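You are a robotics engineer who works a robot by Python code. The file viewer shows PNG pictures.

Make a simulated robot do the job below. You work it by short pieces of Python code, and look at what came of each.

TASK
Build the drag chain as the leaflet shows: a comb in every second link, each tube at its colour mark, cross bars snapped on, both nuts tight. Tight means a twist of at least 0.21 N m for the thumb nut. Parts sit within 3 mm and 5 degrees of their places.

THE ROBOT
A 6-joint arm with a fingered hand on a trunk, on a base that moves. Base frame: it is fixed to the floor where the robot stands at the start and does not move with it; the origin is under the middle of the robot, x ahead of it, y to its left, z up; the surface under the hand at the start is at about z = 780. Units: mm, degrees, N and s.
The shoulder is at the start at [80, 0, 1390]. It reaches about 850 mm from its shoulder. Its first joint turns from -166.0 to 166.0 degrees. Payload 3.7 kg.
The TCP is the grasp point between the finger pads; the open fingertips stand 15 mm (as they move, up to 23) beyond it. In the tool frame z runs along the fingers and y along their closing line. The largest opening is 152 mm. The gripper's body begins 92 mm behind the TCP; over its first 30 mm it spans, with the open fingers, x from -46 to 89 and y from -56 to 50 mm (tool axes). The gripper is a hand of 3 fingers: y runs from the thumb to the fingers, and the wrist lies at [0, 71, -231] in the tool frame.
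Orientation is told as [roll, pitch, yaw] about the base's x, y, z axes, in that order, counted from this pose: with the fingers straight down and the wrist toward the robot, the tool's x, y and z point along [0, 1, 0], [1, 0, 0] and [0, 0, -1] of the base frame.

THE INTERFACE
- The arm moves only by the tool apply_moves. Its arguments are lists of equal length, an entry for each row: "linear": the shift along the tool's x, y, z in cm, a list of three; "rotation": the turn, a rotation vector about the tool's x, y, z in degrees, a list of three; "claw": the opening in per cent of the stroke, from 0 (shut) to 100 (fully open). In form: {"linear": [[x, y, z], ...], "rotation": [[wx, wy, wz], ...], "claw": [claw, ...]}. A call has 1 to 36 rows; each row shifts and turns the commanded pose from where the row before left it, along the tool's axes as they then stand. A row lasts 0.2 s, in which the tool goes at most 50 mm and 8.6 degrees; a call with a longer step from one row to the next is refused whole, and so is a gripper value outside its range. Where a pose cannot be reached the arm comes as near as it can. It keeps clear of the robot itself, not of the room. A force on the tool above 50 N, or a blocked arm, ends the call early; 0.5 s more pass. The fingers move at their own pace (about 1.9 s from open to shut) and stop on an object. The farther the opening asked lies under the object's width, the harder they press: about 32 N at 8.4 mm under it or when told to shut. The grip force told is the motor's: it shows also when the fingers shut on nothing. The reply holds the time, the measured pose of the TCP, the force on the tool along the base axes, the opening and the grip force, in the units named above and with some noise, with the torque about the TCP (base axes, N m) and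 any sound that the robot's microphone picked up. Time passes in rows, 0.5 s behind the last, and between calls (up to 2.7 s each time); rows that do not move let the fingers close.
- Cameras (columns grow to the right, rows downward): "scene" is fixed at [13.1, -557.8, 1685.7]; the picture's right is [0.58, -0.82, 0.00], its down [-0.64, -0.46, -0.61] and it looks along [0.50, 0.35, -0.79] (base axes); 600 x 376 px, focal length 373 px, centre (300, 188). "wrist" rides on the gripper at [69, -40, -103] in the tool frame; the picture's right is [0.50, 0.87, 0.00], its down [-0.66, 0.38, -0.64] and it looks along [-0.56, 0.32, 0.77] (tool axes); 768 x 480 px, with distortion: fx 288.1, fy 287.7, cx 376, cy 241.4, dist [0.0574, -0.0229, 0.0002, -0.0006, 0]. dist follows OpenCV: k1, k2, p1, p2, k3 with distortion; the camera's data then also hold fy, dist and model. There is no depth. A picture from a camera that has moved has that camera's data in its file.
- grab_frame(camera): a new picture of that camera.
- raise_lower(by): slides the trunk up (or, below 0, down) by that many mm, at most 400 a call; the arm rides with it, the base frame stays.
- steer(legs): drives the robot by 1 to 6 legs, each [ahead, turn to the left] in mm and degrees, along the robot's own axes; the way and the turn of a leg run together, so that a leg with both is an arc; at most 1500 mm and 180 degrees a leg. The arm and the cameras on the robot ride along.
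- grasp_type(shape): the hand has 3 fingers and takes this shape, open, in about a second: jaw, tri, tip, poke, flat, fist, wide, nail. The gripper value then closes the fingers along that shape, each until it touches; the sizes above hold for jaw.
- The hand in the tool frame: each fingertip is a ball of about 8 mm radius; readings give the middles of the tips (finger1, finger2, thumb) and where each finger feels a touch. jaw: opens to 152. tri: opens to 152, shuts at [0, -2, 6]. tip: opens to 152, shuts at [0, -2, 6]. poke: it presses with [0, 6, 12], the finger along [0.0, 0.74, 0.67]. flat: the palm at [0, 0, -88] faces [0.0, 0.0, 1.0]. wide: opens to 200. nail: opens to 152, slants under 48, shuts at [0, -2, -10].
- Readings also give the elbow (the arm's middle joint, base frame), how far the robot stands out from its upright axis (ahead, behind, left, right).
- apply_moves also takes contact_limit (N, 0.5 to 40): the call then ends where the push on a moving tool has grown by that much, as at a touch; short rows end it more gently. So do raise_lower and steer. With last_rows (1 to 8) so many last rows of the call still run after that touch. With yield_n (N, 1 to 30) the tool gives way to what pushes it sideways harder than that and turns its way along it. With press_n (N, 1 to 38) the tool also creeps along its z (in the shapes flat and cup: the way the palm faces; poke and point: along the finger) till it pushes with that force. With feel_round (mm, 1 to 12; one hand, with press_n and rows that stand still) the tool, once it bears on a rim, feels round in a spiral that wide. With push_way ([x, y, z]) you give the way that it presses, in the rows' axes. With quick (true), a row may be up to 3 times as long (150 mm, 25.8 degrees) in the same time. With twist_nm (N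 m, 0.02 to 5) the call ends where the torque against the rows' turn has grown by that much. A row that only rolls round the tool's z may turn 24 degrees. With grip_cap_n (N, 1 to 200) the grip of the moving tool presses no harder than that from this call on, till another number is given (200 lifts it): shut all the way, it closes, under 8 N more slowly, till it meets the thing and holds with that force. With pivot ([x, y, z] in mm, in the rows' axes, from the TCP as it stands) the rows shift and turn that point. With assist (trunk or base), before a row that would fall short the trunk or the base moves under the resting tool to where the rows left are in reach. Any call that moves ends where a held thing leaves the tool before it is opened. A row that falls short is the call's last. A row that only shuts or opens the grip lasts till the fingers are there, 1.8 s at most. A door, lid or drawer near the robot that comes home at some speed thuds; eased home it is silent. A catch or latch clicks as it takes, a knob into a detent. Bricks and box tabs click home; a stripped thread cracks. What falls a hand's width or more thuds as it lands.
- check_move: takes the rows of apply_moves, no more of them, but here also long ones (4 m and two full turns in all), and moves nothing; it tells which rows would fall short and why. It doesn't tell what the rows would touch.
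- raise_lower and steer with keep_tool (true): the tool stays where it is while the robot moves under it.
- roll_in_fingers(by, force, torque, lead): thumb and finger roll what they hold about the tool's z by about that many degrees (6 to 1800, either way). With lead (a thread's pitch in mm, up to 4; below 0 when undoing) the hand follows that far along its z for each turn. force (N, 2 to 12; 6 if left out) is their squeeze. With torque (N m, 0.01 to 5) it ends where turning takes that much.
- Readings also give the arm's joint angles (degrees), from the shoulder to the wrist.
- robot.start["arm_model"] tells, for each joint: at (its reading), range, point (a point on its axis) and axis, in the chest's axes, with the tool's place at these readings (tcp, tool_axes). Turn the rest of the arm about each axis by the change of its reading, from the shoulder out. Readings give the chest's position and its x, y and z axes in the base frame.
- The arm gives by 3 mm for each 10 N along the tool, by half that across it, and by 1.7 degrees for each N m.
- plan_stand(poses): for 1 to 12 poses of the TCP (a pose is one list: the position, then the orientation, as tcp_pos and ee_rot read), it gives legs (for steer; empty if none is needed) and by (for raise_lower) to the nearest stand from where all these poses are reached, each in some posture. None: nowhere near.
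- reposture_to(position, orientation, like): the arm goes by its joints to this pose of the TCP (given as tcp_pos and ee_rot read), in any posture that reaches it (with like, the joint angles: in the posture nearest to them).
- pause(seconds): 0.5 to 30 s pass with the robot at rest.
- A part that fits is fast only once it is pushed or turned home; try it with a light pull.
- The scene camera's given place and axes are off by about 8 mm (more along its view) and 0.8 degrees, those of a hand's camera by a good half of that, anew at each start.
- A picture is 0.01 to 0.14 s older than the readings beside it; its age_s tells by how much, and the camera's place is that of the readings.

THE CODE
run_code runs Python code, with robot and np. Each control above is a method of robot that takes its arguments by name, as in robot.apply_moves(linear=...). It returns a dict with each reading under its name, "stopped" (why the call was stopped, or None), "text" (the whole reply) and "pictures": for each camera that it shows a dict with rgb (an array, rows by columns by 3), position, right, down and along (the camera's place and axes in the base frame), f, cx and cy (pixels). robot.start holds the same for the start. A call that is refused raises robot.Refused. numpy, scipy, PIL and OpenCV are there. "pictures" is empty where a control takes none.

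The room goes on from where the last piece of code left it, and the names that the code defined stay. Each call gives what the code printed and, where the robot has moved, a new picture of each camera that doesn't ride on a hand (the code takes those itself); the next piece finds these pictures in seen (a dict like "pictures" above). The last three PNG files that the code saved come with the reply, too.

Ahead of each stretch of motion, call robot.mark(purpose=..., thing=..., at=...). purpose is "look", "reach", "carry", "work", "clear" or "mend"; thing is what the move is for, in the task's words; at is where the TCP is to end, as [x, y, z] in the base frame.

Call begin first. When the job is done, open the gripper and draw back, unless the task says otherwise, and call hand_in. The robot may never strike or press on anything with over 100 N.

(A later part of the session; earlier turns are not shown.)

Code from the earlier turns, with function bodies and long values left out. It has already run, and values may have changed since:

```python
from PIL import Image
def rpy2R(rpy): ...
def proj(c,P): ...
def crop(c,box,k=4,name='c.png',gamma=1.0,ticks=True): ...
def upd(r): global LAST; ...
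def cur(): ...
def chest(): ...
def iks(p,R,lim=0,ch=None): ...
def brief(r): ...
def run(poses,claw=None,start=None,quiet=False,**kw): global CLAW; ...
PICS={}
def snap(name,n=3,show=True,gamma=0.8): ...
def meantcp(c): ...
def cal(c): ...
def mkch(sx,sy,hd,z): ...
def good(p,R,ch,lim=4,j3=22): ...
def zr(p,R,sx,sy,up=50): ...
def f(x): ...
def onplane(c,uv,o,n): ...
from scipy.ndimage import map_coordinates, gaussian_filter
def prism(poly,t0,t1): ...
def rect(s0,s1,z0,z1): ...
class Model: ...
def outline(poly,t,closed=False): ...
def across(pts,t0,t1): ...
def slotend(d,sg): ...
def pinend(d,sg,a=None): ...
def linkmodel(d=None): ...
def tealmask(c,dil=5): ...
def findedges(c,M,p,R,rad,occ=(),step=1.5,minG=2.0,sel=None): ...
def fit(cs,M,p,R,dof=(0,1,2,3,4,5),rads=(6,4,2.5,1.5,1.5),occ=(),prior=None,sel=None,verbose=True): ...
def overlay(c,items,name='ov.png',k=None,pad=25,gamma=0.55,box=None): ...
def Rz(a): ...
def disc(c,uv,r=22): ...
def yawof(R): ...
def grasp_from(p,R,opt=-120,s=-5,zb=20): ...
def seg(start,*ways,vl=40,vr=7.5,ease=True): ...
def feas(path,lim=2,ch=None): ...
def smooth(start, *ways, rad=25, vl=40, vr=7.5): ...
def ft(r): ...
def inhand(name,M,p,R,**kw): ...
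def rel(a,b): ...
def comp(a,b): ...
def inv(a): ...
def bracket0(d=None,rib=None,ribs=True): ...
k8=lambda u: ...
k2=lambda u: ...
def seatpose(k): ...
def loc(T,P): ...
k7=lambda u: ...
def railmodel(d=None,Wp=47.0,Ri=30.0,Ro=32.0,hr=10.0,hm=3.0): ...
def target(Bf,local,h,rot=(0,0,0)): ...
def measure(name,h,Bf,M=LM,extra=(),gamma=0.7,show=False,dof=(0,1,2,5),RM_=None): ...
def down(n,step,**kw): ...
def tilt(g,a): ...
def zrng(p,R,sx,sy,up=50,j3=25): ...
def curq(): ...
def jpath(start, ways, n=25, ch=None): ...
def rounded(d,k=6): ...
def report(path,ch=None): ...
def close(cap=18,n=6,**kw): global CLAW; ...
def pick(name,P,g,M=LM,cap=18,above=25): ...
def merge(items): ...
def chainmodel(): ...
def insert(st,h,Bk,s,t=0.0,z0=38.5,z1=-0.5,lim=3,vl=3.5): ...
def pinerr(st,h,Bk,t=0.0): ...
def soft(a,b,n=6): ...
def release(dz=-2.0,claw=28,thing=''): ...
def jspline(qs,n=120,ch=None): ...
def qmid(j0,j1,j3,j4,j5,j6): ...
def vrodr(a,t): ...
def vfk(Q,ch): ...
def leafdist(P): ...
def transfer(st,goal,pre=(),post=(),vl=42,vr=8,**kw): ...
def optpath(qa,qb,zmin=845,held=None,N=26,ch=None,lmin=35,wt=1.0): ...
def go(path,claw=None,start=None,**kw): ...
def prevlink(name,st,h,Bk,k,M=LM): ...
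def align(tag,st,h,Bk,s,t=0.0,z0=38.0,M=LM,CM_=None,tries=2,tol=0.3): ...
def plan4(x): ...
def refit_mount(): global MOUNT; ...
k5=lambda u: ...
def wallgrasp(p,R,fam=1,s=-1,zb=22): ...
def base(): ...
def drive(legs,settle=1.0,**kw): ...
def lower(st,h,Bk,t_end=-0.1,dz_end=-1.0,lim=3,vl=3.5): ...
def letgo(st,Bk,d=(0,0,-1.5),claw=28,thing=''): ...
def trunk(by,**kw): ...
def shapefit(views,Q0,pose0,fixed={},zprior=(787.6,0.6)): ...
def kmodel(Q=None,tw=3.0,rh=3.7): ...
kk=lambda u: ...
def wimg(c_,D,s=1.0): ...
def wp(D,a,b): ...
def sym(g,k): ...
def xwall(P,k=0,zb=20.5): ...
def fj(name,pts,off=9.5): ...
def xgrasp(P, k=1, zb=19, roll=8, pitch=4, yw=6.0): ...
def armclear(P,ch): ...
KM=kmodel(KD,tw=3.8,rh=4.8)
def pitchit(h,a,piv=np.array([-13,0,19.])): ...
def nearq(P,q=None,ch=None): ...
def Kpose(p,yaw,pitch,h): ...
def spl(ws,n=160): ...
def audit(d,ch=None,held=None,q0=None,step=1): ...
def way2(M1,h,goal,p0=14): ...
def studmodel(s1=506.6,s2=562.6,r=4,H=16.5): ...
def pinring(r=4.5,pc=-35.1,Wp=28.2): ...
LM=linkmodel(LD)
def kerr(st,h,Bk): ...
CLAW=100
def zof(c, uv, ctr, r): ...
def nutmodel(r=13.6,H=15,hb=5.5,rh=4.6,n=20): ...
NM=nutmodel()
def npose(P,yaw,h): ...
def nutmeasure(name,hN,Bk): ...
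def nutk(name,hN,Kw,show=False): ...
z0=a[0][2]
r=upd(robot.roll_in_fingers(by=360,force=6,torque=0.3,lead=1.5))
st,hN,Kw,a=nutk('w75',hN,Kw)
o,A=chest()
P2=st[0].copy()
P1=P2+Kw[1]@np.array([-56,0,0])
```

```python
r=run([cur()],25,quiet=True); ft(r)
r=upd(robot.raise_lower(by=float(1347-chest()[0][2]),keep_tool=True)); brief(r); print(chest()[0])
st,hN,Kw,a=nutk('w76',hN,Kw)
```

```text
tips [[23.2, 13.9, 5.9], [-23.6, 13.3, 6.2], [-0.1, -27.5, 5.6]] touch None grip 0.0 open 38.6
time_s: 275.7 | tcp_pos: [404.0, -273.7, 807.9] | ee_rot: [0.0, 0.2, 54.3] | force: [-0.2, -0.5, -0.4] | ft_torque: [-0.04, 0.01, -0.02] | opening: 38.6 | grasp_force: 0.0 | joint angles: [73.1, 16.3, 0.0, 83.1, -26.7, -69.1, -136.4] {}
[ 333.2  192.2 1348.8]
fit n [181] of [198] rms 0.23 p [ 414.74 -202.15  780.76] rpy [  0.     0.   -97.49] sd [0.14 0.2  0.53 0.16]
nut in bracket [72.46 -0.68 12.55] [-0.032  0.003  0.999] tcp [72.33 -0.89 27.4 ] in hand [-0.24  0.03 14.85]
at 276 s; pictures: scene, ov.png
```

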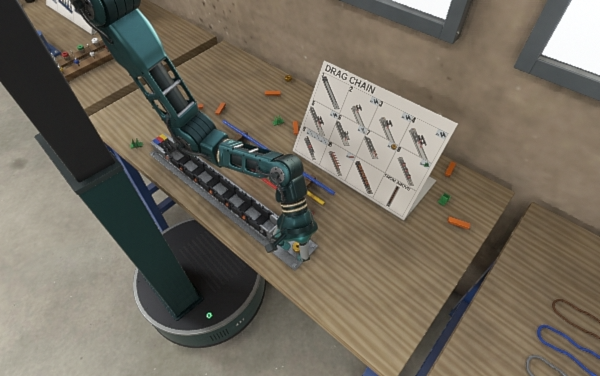

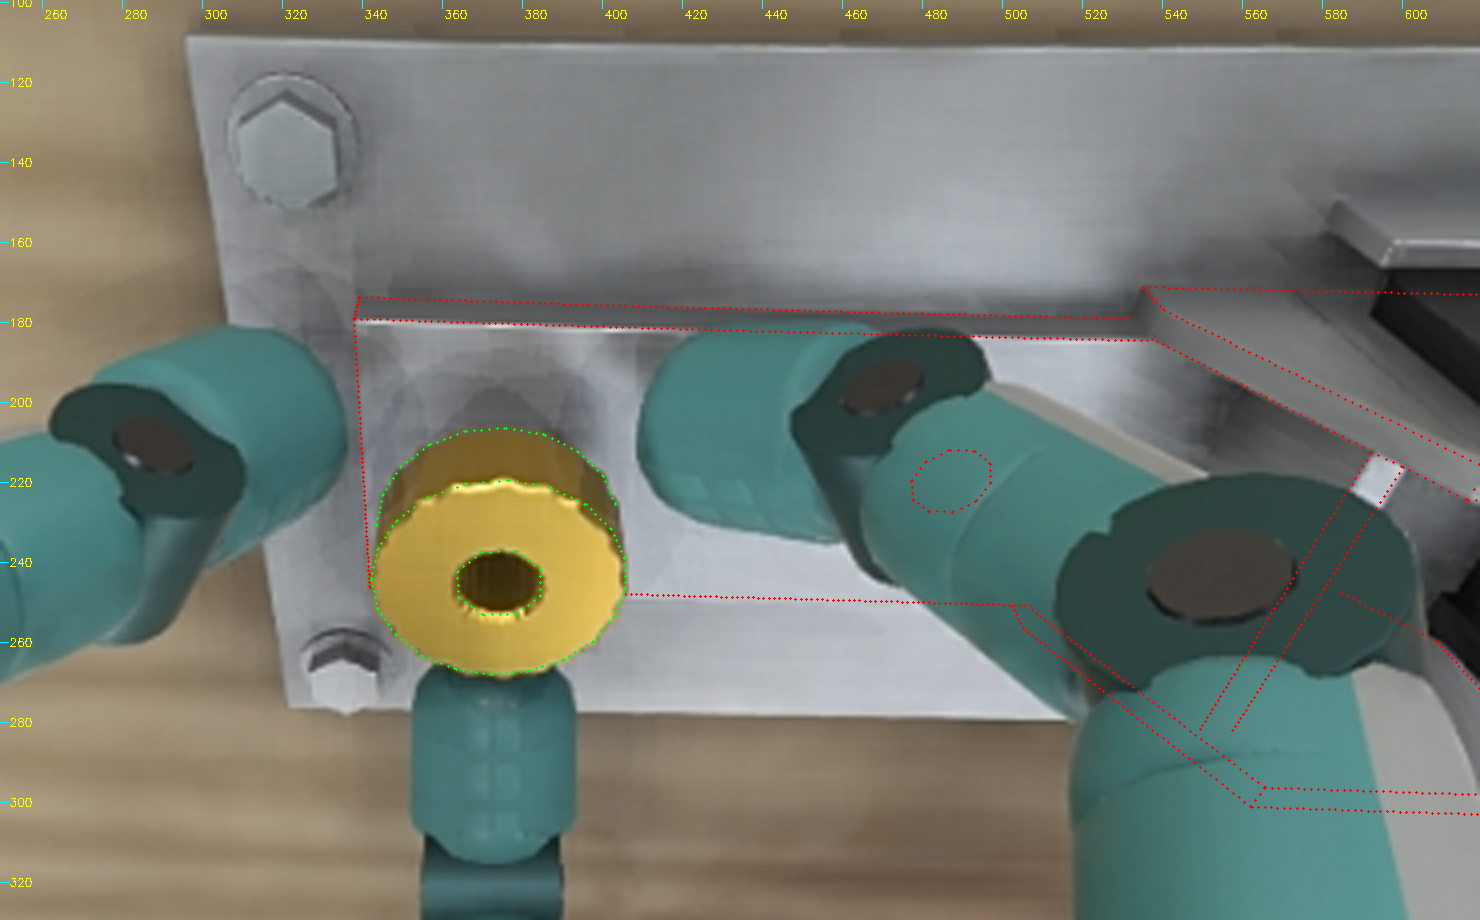

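```python
z0=a[0][2]
r=upd(robot.roll_in_fingers(by=360,force=6,torque=0.3,lead=1.5)); print(r['text'])
def nutk2(name,P,Kw):
    snap(name,4,show=False); st=meantcp(PICS[name]); c=cal(name)
    Kw=fit(c,KM,*Kw,dof=(0,1,2,5),rads=(5,3,2,1.5,1.5),occ=[(NM,*comp(Kw,(np.array(P,float),np.eye(3)))),(LM,*comp(Kw,(np.array([-68.7,0,0]),np.eye(3))))],prior=[2,2,1,1,1,0.5])
    best=None
    Nw=fit(c,NM,*comp(Kw,(np.array(P,float),np.eye(3))),dof=(0,1,2),rads=(5,3,2,1.5),prior=[0.4,0.4,5,1,1,1])
    a=rel(Kw,Nw); print('nut in bracket',a[0].round(2),'tcp',rel(Kw,st)[0].round(2),'nut in hand',rel(st,Nw)[0].round(2))
    overlay(c,[(KM,*Kw),(NM,*Nw)],'ov.png',k=3,box=(170,60,620,360),gamma=0.9); return st,Kw,a
st,Kw,a=nutk2('w77',[72.4,-0.5,z0-1.5],Kw); print('sunk',z0-a[0][2])
```

```text
time_s: 295.9
tcp_pos: [405.5, -272.6, 806.4]
ee_rot: [-0.2, -0.3, -125.9]
force: [-0.6, -1.1, -0.3]
mean force: [-0.2, 0.06, -0.19]
ft_torque: [0.04, -0.03, -0.01]
opening: 32.6
grasp_force: 0.0
shape: tip
fingertips: [[20.4, 12.2, 6.6], [-22.0, 12.4, 7.4], [0.1, -24.4, 6.6]]
joint angles: [83.3, 42.9, 0.0, 36.2, 20.7, -113.2, 33.2]
elbow: [387.2, -82.5, 1122.1]
trunk travel left (down, up): [-709.0, 131.0]
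robot x, y, heading: [333.1, 191.3, -11.8]
stands out: [277.0, 268.0, 304.0, 557.0]
chest position: [333.1, 192.2, 1348.8]
chest axes: [[0.9786, -0.2058, 0.0], [0.2058, 0.9786, 0.0002], [-0.0001, -0.0002, 1.0]]
fingers rolled: 360.0
strokes: 3
fit n [163] of [270] rms 0.29 p [ 414.78 -200.8   780.83] rpy [  0.     0.   -97.54] sd [0.5  0.36 0.55 0.25]
fit n [66] of [68] rms 0.33 p [ 404.81 -272.28  792.12] rpy [  0.     0.   -97.54] sd [0.14 0.35 0.5 ]
nut in bracket [72.17 -0.49 11.28] tcp [72.55  0.32 25.35] nut in hand [-0.85 -0.01 14.07]
sunk 1.2718631044790563
at 296 s; pictures: scene, ov.png
```

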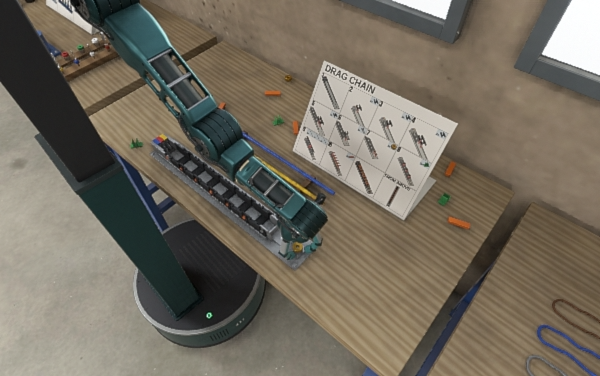

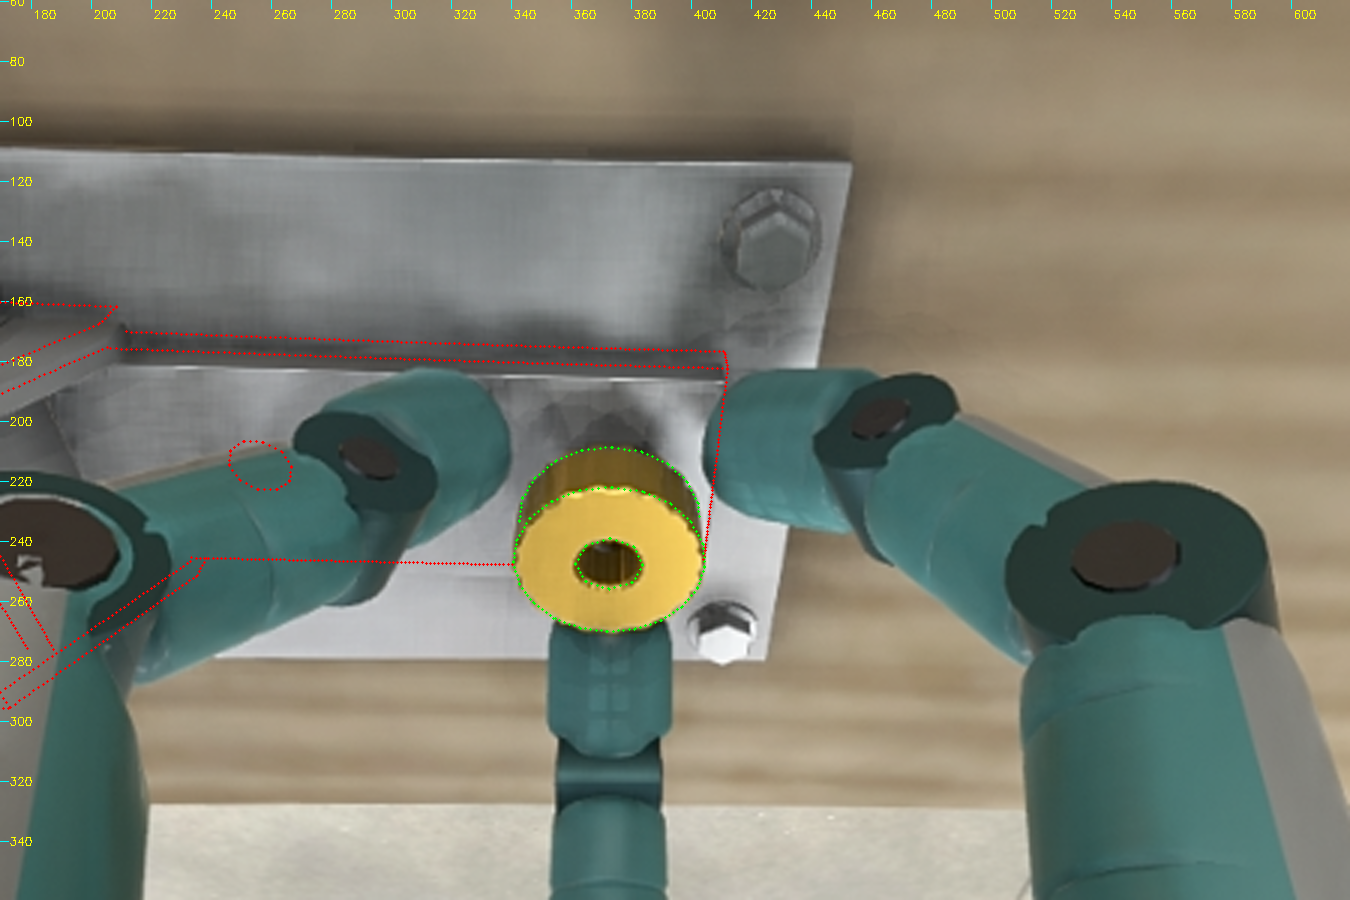

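```python
Nw=comp(Kw,(a[0],np.eye(3))); Ntop=Nw[0]+[0,0,15]
def crankpose(C,yaw,rf,ang,rad,dz,fdir=np.array([-0.866,0.5,0])):
    R=rpy2R([0,0,yaw]); tip=fdir*(rf-2)+[0,0,16.0]
    return C+rad*np.array([np.cos(np.radians(ang)),np.sin(np.radians(ang)),0])+[0,0,dz]-R@tip,R
yaw=-165; rf=8+0.76*24
ang0=yaw-60
P0=crankpose(Ntop,yaw,rf,ang0,9,1.5)
print([bool(good(*crankpose(Ntop,yaw,rf,x,10,0),chest(),3,20)) for x in range(0,360,45)],bool(good(*P0,chest(),3,20)))
mid=(st[0]+[0,0,P0[0][2]-st[0][2]+1.5],Rz(-20)@st[1])
path=seg(st,mid,P0,vl=8,vr=7); path=path[:-1]+soft(path[-2],path[-1],2); print(len(path),feas(path,0) is not None)
r=go(path,24,st); ft(r)
snap('w78',4,show=False); st=meantcp(PICS['w78']); c=cal('w78')
Nw=fit(c,NM,*Nw,dof=(0,1,2),rads=(5,3,2,1.5),prior=[3,3,0.7,1,1,1]); print('nut in hand',rel(st,Nw)[0].round(2))
overlay(c,[(NM,*Nw)],'ov.png',k=5,pad=90,gamma=0.9)
```

```text
[True, True, True, True, True, True, True, True] True
8 True
time_s: 297.9 | tcp_pos: [415.0, -284.1, 824.8] | ee_rot: [0.0, 0.1, -165.2] | force: [0.8, 0.3, 0.5] | ft_torque: [0.03, -0.03, 0.02] | opening: 35.0 | grasp_force: 0.1 | joint angles: [85.8, 34.1, 0.0, 57.0, 38.0, -105.3, 73.1] {"joints allow a turn about the tool's z of": [90.0, -250.0]}
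   err [-0.6 -1.   0.2] [ 0.03 -0.1  -0.2 ]
  tips [[23.0, 12.3, 5.7], [-23.3, 12.2, 6.8], [-0.4, -26.2, 6.2]] touch None grip 0.1 open 35.0
fit n [68] of [68] rms 0.26 p [ 405.41 -273.1   792.11] rpy [  0.     0.   -97.54] sd [0.3  0.35 0.56]
nut in hand [-12.98   6.38  32.17]
at 298 s; pictures: scene, ov.png
```

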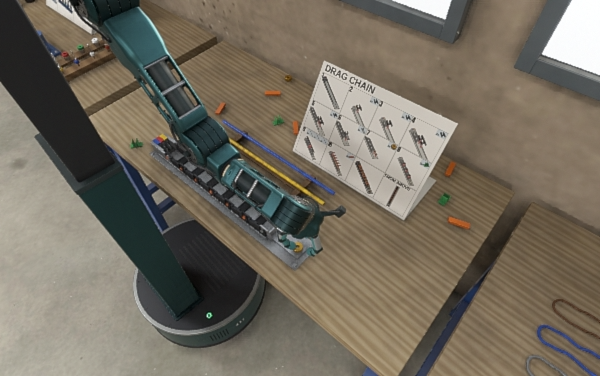

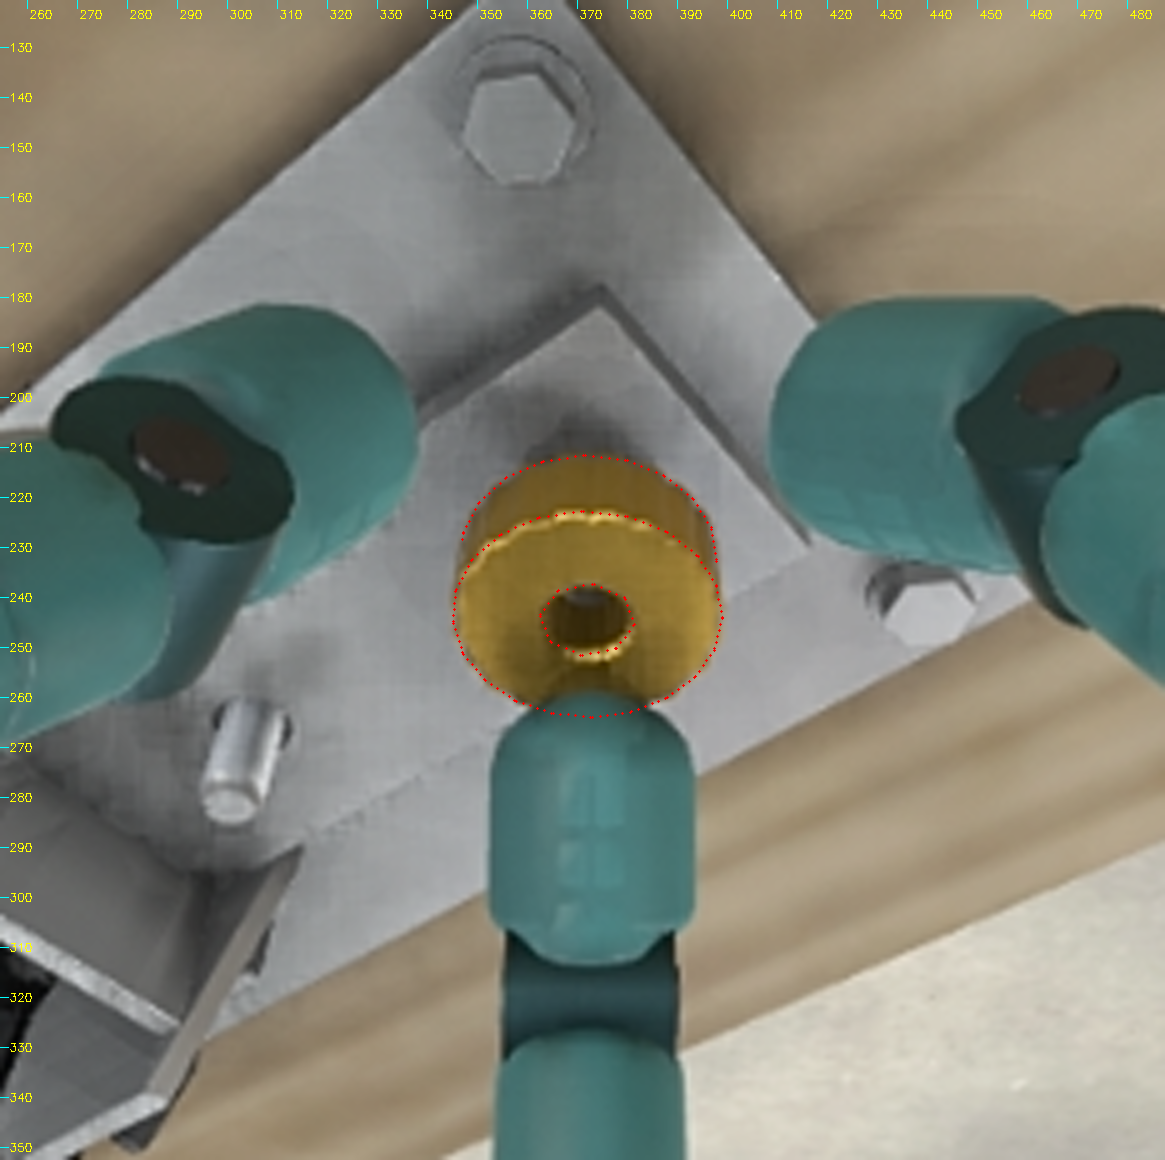

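```python
r=upd(robot.apply_moves(linear=[[0,0,0]]*4,rotation=[[0,0,0]]*4,claw=[24]*4,press_n=3)); brief(r); ft(r)
nh=rel(st,Nw)[0]; tc=r.get('touch'); print('touch from nut axis',None if not tc else [None if t_ is None else (np.array(t_)-nh).round(1) for t_ in tc])
def crank(v0,revs,n=10,rad=9.0,press=3):
    # v0: contact point minus nut axis (tool xy); circles about tool +z (clockwise from above)
    a0=np.arctan2(v0[1],v0[0]); N=int(round(revs*n)); prev=np.array(v0[:2],float); L=[]
    for i in range(1,N+1):
        q=rad*np.array([np.cos(a0+2*np.pi*i/n),np.sin(a0+2*np.pi*i/n)]); L.append([float((q-prev)[0]/10),float((q-prev)[1]/10),0.]); prev=q
    r=upd(robot.apply_moves(linear=L,rotation=[[0,0,0]]*N,claw=[float(CLAW)]*N,press_n=press)); brief(r); ft(r); return r
```

```text
time_s: 298.9 | tcp_pos: [414.9, -284.1, 824.3] | ee_rot: [-0.1, 0.1, -165.2] | force: [0.5, 0.0, 2.6] | ft_torque: [0.04, 0.03, -0.03] | opening: 35.3 | grasp_force: 0.1 | joint angles: [85.8, 34.3, 0.0, 56.6, 37.8, -105.2, 73.0] {'mean force': [-0.09, 0.55, 2.64], 'touch': [None, [-20.7, 13.4, 15.5], None], "joints allow a turn about the tool's z of": [90.0, -250.0]}
  tips [[23.0, 12.3, 5.7], [-22.9, 13.4, 6.1], [-0.4, -26.2, 6.2]] touch [None, [-20.7, 13.4, 15.5], None] grip 0.1 open 35.3
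touch from nut axis [None, array([ -7.7,   7. , -16.7]), None]
at 299 s; pictures: scene
```

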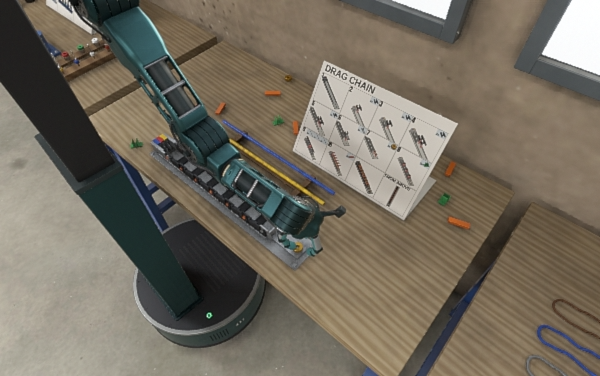

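```python
zb=cur()[0][2]
r=crank([-8.0,6.2],3,rad=9.3)
snap('w79',4,show=False); st=meantcp(PICS['w79']); c=cal('w79')
Nw2=fit(c,NM,Nw[0]-[0,0,zb-cur()[0][2]],Nw[1],dof=(0,1,2),rads=(5,3,2,1.5),prior=[3,3,1.5,1,1,1]); print('nut in hand',rel(st,Nw2)[0].round(2),'tcp sank',zb-cur()[0][2])
overlay(c,[(NM,*Nw2)],'ov.png',k=5,pad=90,gamma=0.9)
```

```text
time_s: 305.4 | tcp_pos: [415.6, -284.6, 824.0] | ee_rot: [0.2, 0.0, -165.0] | force: [-0.2, 0.4, 2.0] | ft_torque: [0.04, 0.05, 0.01] | opening: 35.9 | grasp_force: 0.0 | joint angles: [85.7, 34.1, 0.0, 56.8, 38.0, -104.9, 72.8] {'touch': [None, [-21.0, 11.3, 14.9], None], "joints allow a turn about the tool's z of": [90.0, -250.0]}
  tips [[23.0, 12.3, 5.7], [-22.4, 12.7, 4.9], [-0.4, -26.2, 6.2]] touch [None, [-21.0, 11.3, 14.9], None] grip 0.0 open 35.9
fit n [65] of [65] rms 0.26 p [ 405.65 -272.85  792.12] rpy [  0.     0.   -97.54] sd [0.42 0.52 0.87]
nut in hand [-14.39   6.98  31.14] tcp sank 0.2999999999999545
at 305 s; pictures: scene, ov.png
```

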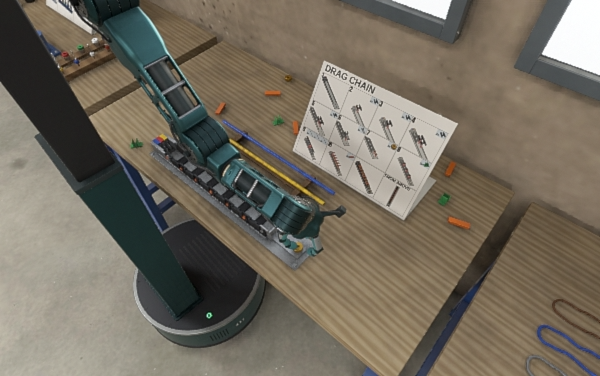

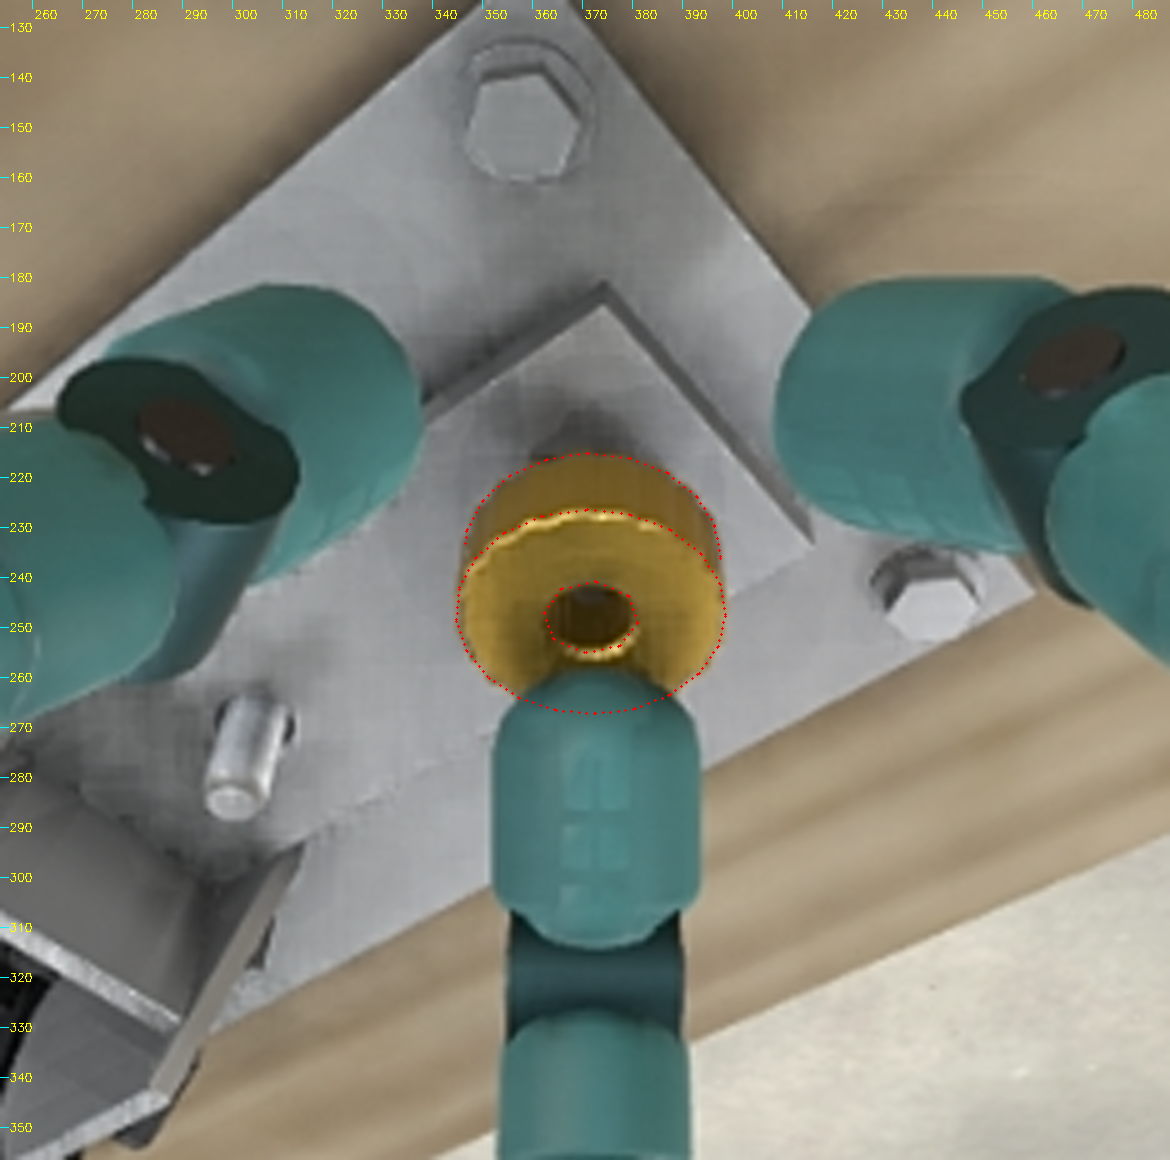

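```python
ims=[]
for n,(u,v) in (('w74',(375,244)),('w76',(374,245)),('w77',(373,247)),('w78',(372,244)),('w79',(372,248))):
    ims.append(crop(PICS[n],(u-15,v-13,u+15,v+13),10,None,0.45,False))
row2=[crop(PICS[n],(u-35,v-38,u+35,v+25),10,None,0.7,False) for n,(u,v) in (('w78',(372,244)),('w79',(372,248)))]
r2=np.hstack(row2); r2=np.pad(r2,((0,0),(0,1500-r2.shape[1]),(0,0)))
Image.fromarray(np.vstack([np.hstack(ims),r2])).save('c.png')
```

```text
at 305 s; pictures: c.png
```

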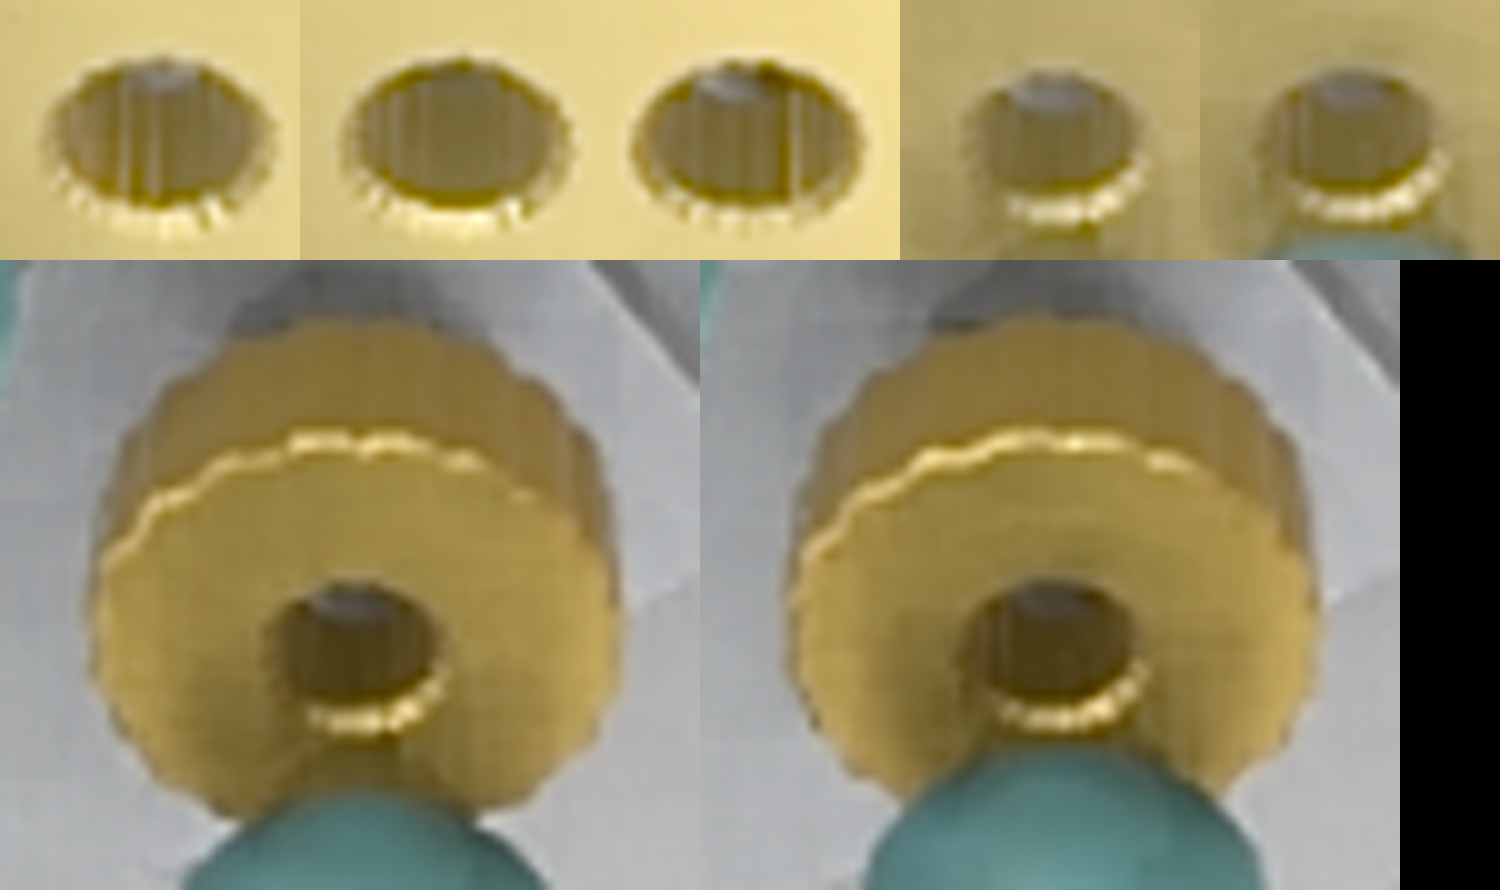

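```python
nh=rel(st,Nw2)[0]; v0=np.array([-21.0,12.3])-nh[:2]; print(v0)
r=upd(robot.apply_moves(linear=[[0,0,0]]*2,rotation=[[0,0,0]]*2,claw=[24]*2,press_n=9)); brief(r); zb=cur()[0][2]
r=crank(v0,2,n=12,rad=10.5,press=9)
snap('w80',4,show=False); st=meantcp(PICS['w80']); c=cal('w80')
Nw3=fit(c,NM,Nw2[0],Nw2[1],dof=(0,1,2),rads=(5,3,2,1.5),prior=[3,3,2.5,1,1,1]); print('nut in hand',rel(st,Nw3)[0].round(2),'tcp sank',zb-cur()[0][2])
ims=[]
for n,N_ in (('w79',Nw2),('w80',Nw3)):
    u,v=proj(cal(n),N_[0]+[0,0,15]).round().astype(int); ims.append(crop(PICS[n],(u-35,v-38,u+35,v+25),10,None,0.55,False))
Image.fromarray(np.hstack(ims)).save('c.png')
```

```text
[-6.6130315   5.32107507]
time_s: 306.3 | tcp_pos: [415.6, -284.5, 823.6] | ee_rot: [-0.1, -0.1, -165.0] | force: [0.2, 0.3, 9.4] | ft_torque: [0.11, 0.13, -0.04] | opening: 36.0 | grasp_force: 0.0 | joint angles: [85.6, 34.5, 0.0, 55.8, 37.8, -104.6, 72.7] {'mean force': [-0.05, 0.05, 7.62], 'touch': [None, [-21.2, 11.3, 15.5], None], "joints allow a turn about the tool's z of": [90.0, -250.0]}
time_s: 311.6 | tcp_pos: [414.0, -285.0, 822.0] | ee_rot: [0.3, 0.1, -165.0] | force: [0.3, -2.4, 4.4] | ft_torque: [0.03, 0.07, 0.02] | opening: 34.8 | grasp_force: 0.1 | joint angles: [85.9, 34.2, 0.0, 56.3, 37.8, -104.7, 72.3] {'touch': [None, [-15.9, 11.9, 14.3], None], "joints allow a turn about the tool's z of": [90.0, -250.0]}
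  tips [[23.0, 12.3, 5.7], [-19.1, 10.7, 4.9], [-0.4, -26.2, 6.2]] touch [None, [-15.9, 11.9, 14.3], None] grip 0.1 open 34.8
fit n [61] of [61] rms 0.23 p [ 405.96 -273.62  792.18] rpy [  0.     0.   -97.54] sd [0.45 0.54 0.96]
nut in hand [-13.77   4.95  30.02] tcp sank 1.6000000000000227
at 312 s; pictures: scene, c.png
```

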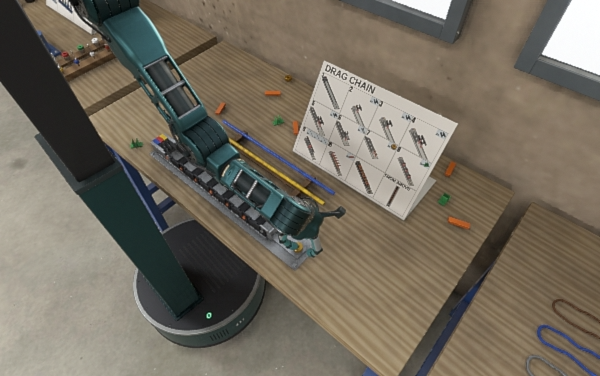

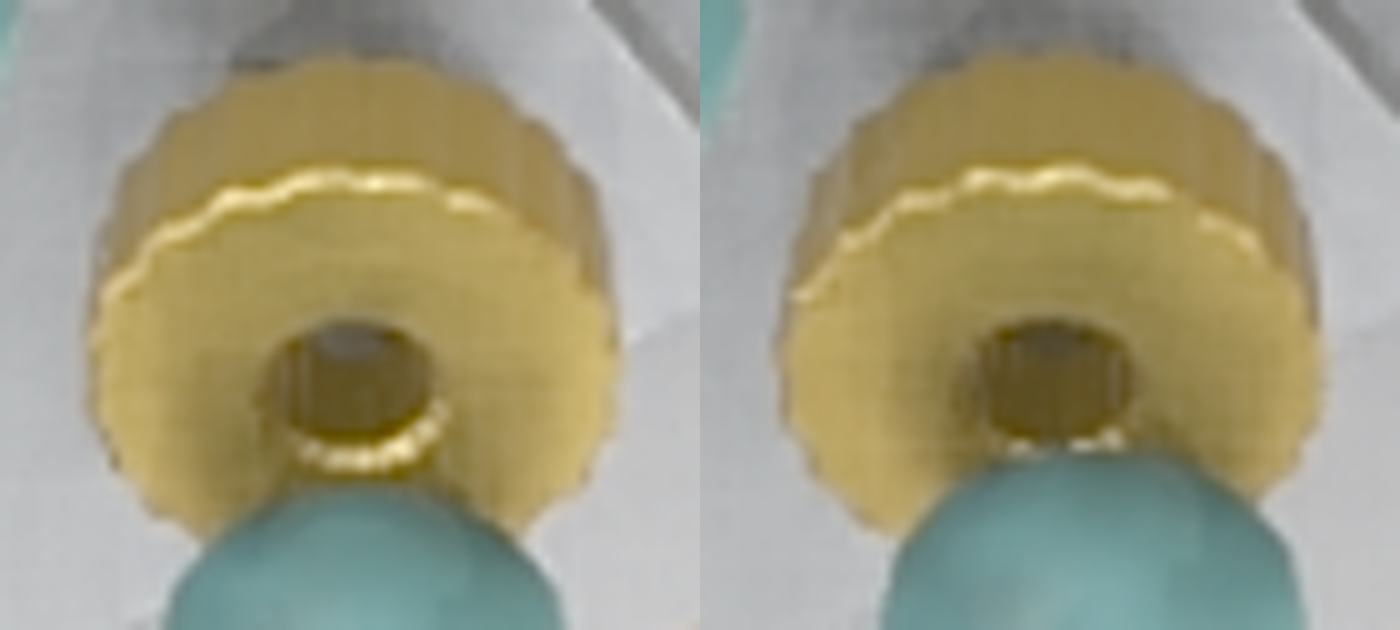

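```python
Nw=(np.array([405.6,-273.0,792.1]),Nw3[1])
R_=rpy2R([0,0,-165]); up=(st[0]+[0,0,4],R_); ab=(np.array([Nw[0][0],Nw[0][1],up[0][2]]),R_); gN=(Nw[0]+[0,0,16.3],R_)
path=seg(st,up,ab,gN,vl=7); path=path[:-1]+soft(path[-2],path[-1],2)
r=go(path,25,st)
snap('w81',4,show=False); st=meantcp(PICS['w81']); Nw=fit(cal('w81'),NM,*Nw,dof=(0,1,2),rads=(5,3,2,1.5),prior=[3,3,2.5,1,1,1]); print('nut in hand',rel(st,Nw)[0].round(2))
```

```text
time_s: 313.5 | tcp_pos: [404.5, -269.7, 805.2] | ee_rot: [0.0, 0.0, -165.0] | force: [0.7, 1.1, 0.3] | ft_torque: [-0.01, 0.03, 0.01] | opening: 37.2 | grasp_force: 0.0 | joint angles: [87.2, 31.6, 0.0, 57.6, 37.4, -104.5, 70.6] {"joints allow a turn about the tool's z of": [100.0, -240.0]}
   err [-1.1  3.3 -3.2] [0. 0. 0.]
fit n [70] of [70] rms 0.3 p [ 404.93 -273.32  790.73] rpy [  0.     0.   -97.54] sd [0.32 0.43 0.71]
nut in hand [ 2.68  1.27 14.06]
at 314 s; pictures: scene
```

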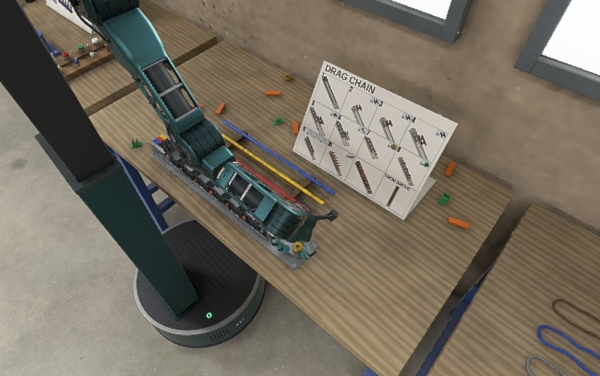

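```python
nh=rel(st,Nw)[0]; b=(st[0]+st[1]@np.array([nh[0],nh[1],nh[2]-16.3]),st[1])
r=run(soft(st,b,4),25,start=st)
snap('w82',4,show=False); st=meantcp(PICS['w82']); Nw=fit(cal('w82'),NM,*Nw,dof=(0,1,2),rads=(5,3,2,1.5),prior=[3,3,2.5,1,1,1]); nh=rel(st,Nw)[0]; print('nut in hand',nh.round(2))
if np.hypot(nh[0],nh[1])<1.1:
    r=upd(robot.roll_in_fingers(by=720,force=7,torque=0.3,lead=1.0)); brief(r)
    snap('w83',4,show=False); st=meantcp(PICS['w83']); c=cal('w83'); Nw2=fit(c,NM,Nw[0]-[0,0,2],Nw[1],dof=(0,1,2),rads=(6,4,2,1.5),prior=[3,3,2.5,1,1,1]); print('nut in hand',rel(st,Nw2)[0].round(2))
    overlay(c,[(NM,*Nw2)],'ov.png',k=5,pad=90,gamma=0.6)
```

```text
time_s: 314.8 | tcp_pos: [405.5, -274.7, 807.9] | ee_rot: [0.0, 0.0, -165.0] | force: [-0.7, -0.4, -0.2] | ft_torque: [-0.03, 0.0, -0.01] | opening: 37.2 | grasp_force: 0.0 | joint angles: [87.1, 32.3, 0.0, 56.8, 37.4, -104.4, 70.6] {"joints allow a turn about the tool's z of": [100.0, -240.0]}
   err [ 0.6 -1.4  0.9] [0.02 0.09 0.03]
fit n [69] of [69] rms 0.29 p [ 404.51 -273.96  792.2 ] rpy [  0.     0.   -97.54] sd [0.33 0.42 0.7 ]
nut in hand [-0.93  0.85 15.8 ]
at 315 s; pictures: scene
```

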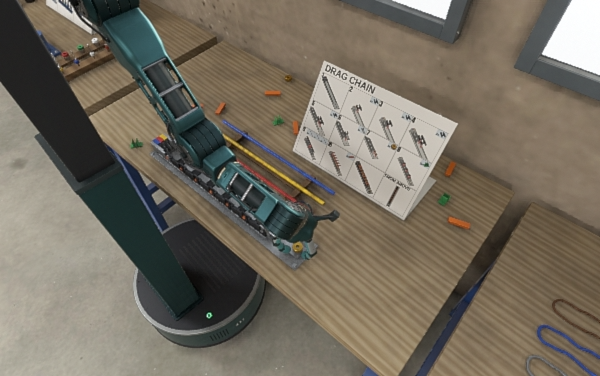

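```python
r=upd(robot.roll_in_fingers(by=720,force=7,torque=0.3,lead=1.0)); brief(r)
snap('w83',4,show=False); st=meantcp(PICS['w83']); c=cal('w83'); Nw2=fit(c,NM,Nw[0]-[0,0,2],Nw[1],dof=(0,1,2),rads=(6,4,2,1.5),prior=[3,3,2.5,1,1,1]); print('nut in hand',rel(st,Nw2)[0].round(2))
overlay(c,[(NM,*Nw2)],'ov.png',k=5,pad=90,gamma=0.6)
```

```text
time_s: 364.3 | tcp_pos: [403.9, -274.3, 805.1] | ee_rot: [-0.2, 0.3, 117.8] | force: [0.1, 0.3, -0.5] | ft_torque: [0.0, -0.01, 0.03] | opening: 31.3 | grasp_force: 0.0 | joint angles: [84.1, 15.5, 0.0, 83.8, 23.2, -66.1, 143.3] {'mean force': [0.01, 0.33, -0.12], 'fingers rolled': 720.0, 'strokes': 5}
fit n [66] of [66] rms 0.27 p [ 403.49 -273.96  789.5 ] rpy [  0.     0.   -97.54] sd [0.48 0.24 0.7 ]
nut in hand [ 0.17  0.35 15.96]
at 364 s; pictures: scene, ov.png
```

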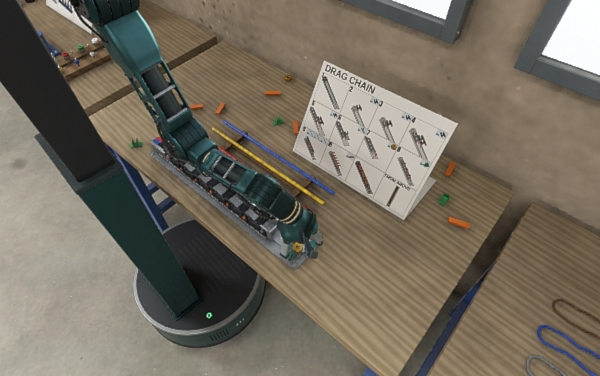

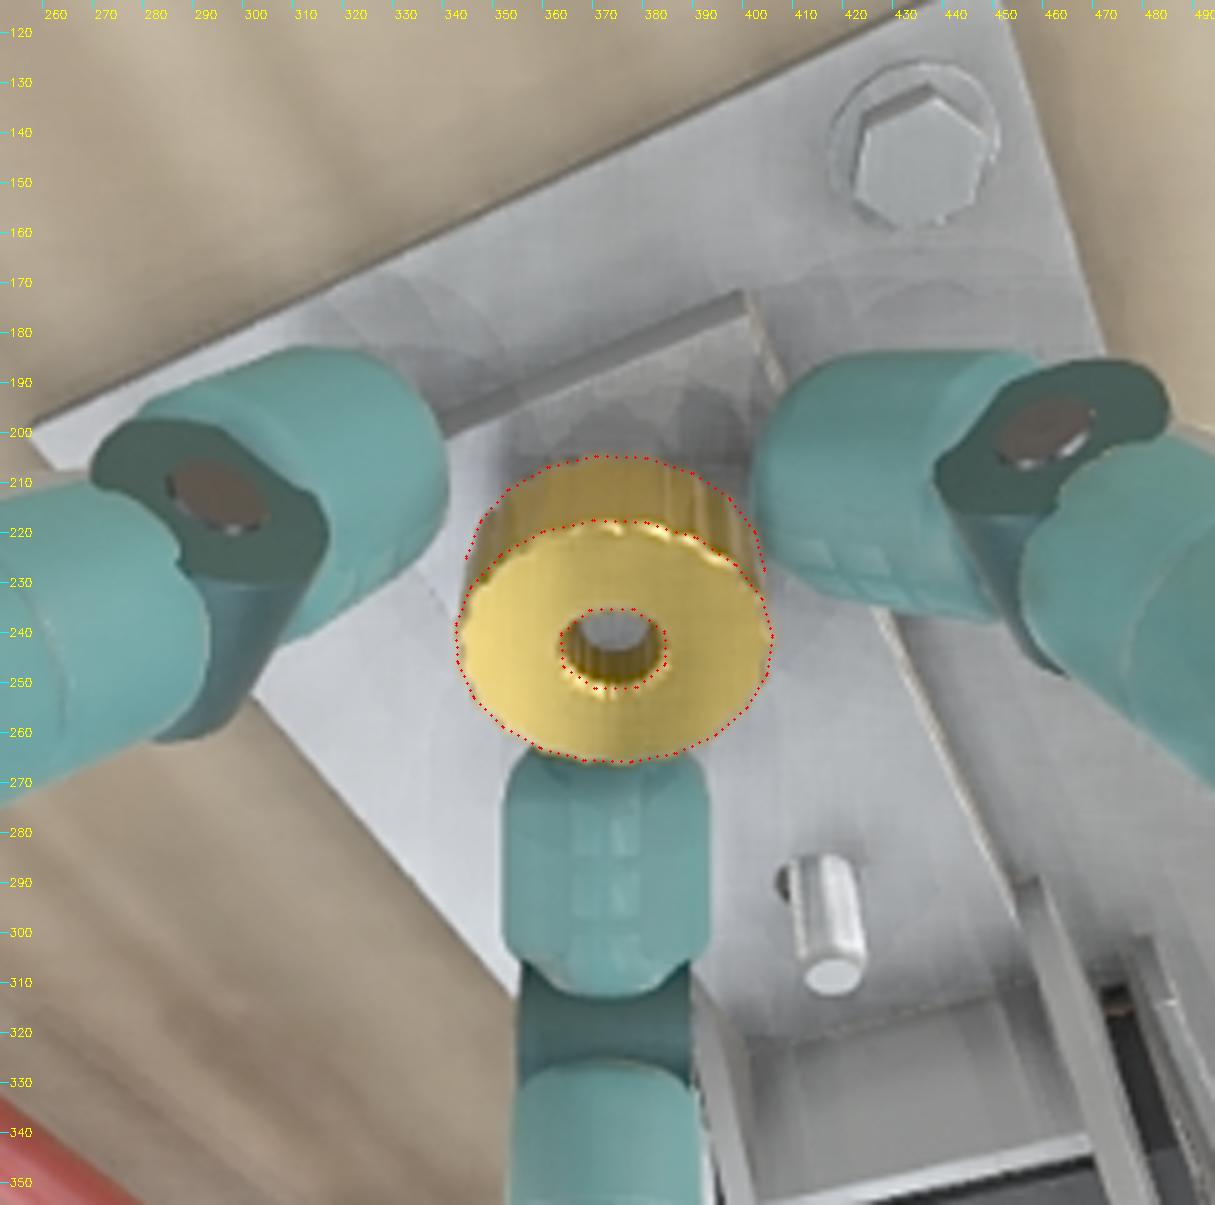

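```python
Nw=Nw2
for dz in (33,31,28):
    P=Nw[0]+[0,0,dz]; s_=''; 
    qs=[good(P,rpy2R([0,0,y]),chest(),0.5,5) for y in range(90,-271,-5)]
    print(dz,''.join('#' if q else '.' for q in qs),'min j3',min(q[0][3] for q in qs if q).round(),'min j5',min(q[0][5] for q in qs if q).round())
def knurl(name,Nw):
    c=cal(name); a=np.radians(np.arange(0,360,1.0)); rr=np.arange(12.2,15.01,0.2)
    P=Nw[0]+np.stack([rr[None]*np.cos(a[:,None]),rr[None]*np.sin(a[:,None]),np.full((360,len(rr)),15.)],-1); uv=proj(c,P)
    im=np.stack([map_coordinates(c['rgb'][...,k].astype(float),[uv[...,1],uv[...,0]],order=3) for k in range(3)],-1)
    y=(im[...,0]-im[...,2]).mean(1); y=y-gaussian_filter(y,10,mode='wrap'); y=np.clip(y,-8,8); F=np.fft.rfft(y); k=np.argmax(np.abs(F[12:40]))+12
    print(name,'peak',k,np.abs(F[k]).round(),'phase deg',(-np.angle(F[k])/k*180/np.pi%(360/k)).round(1),'next',np.sort(np.abs(F[12:40]))[-2].round())
for n in ('w76','w77','w78','w79','w80','w81','w82','w83'):
    N_=fit(cal(n),NM,np.array([405,-273,792. if n!='w83' else 789.5]),np.eye(3),dof=(0,1,2),rads=(6,4,2,1.5),prior=[3,3,2.5,1,1,1],verbose=False); knurl(n,N_)
```

```text
33 ..########################.....................########################.. min j3 51.0 min j5 -114.0
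31 ..#########################....................########################.. min j3 49.0 min j5 -114.0
28 ..#########################...................#########################.. min j3 47.0 min j5 -114.0
w76 peak 20 697.0 phase deg 11.9 next 346.0
w77 peak 20 827.0 phase deg 16.2 next 401.0
w78 peak 20 418.0 phase deg 17.2 next 276.0
w79 peak 20 360.0 phase deg 15.7 next 221.0
w80 peak 18 279.0 phase deg 14.2 next 240.0
w81 peak 20 598.0 phase deg 1.1 next 425.0
w82 peak 20 570.0 phase deg 1.1 next 463.0
w83 peak 20 540.0 phase deg 10.9 next 467.0
at 364 s; pictures: none, as the robot has not moved
```

```python
def zpose(P,yaw): return np.array(P,float),rpy2R([0,0,yaw])
def turnrows(deg,step=14,ease=True):
    n=int(np.ceil(abs(deg)/step))+(1 if ease else 0); w=np.ones(n)
    if ease and n>2: w[0]=w[-1]=0.5
    return (w/w.sum()*deg).tolist()
st=meantcp(PICS['w83']); y0=118
top=Nw[0]+[0,0,15+16.0+1.5]
path=seg(st,zpose([top[0],top[1],top[2]],y0+30),zpose(top,208),vl=7,vr=8); n=len(path)
cl=[21]*3+[8]*(n-3)
r=go(path,cl,st); ft(r)
snap('w84',4,show=False); st=meantcp(PICS['w84']); c=cal('w84'); Nw=fit(c,NM,*Nw,dof=(0,1,2),rads=(6,4,2,1.5),prior=[3,3,0.7,1,1,1]); print('nut in hand',rel(st,Nw)[0].round(2)); knurl('w84',Nw)
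overlay(c,[(NM,*Nw)],'ov.png',k=5,pad=90,gamma=0.6)
```

```text
time_s: 367.4 | tcp_pos: [404.5, -272.7, 821.9] | ee_rot: [0.1, -0.1, -152.1] | force: [-1.0, -1.2, -0.4] | ft_torque: [-0.01, 0.02, -0.01] | opening: 11.9 | grasp_force: 0.0 | joint angles: [86.2, 35.2, 0.0, 54.4, 34.2, -111.8, 60.7] {"joints allow a turn about the tool's z of": [110.0, -10.0]}
   err [ 1.   1.3 -0.1] [-0.14  0.04 -0.1 ]
  tips [[12.2, 6.8, 6.2], [-11.3, 6.9, 5.3], [0.2, -15.2, 5.8]] touch None grip 0.0 open 11.9
fit n [27] of [28] rms 0.3 p [ 404.73 -273.04  789.49] rpy [  0.     0.   -97.54] sd [0.39 0.43 0.68]
nut in hand [-0.48  0.6  31.85]
w84 peak 21 219.0 phase deg 16.3 next 186.0
at 367 s; pictures: scene, ov.png
```

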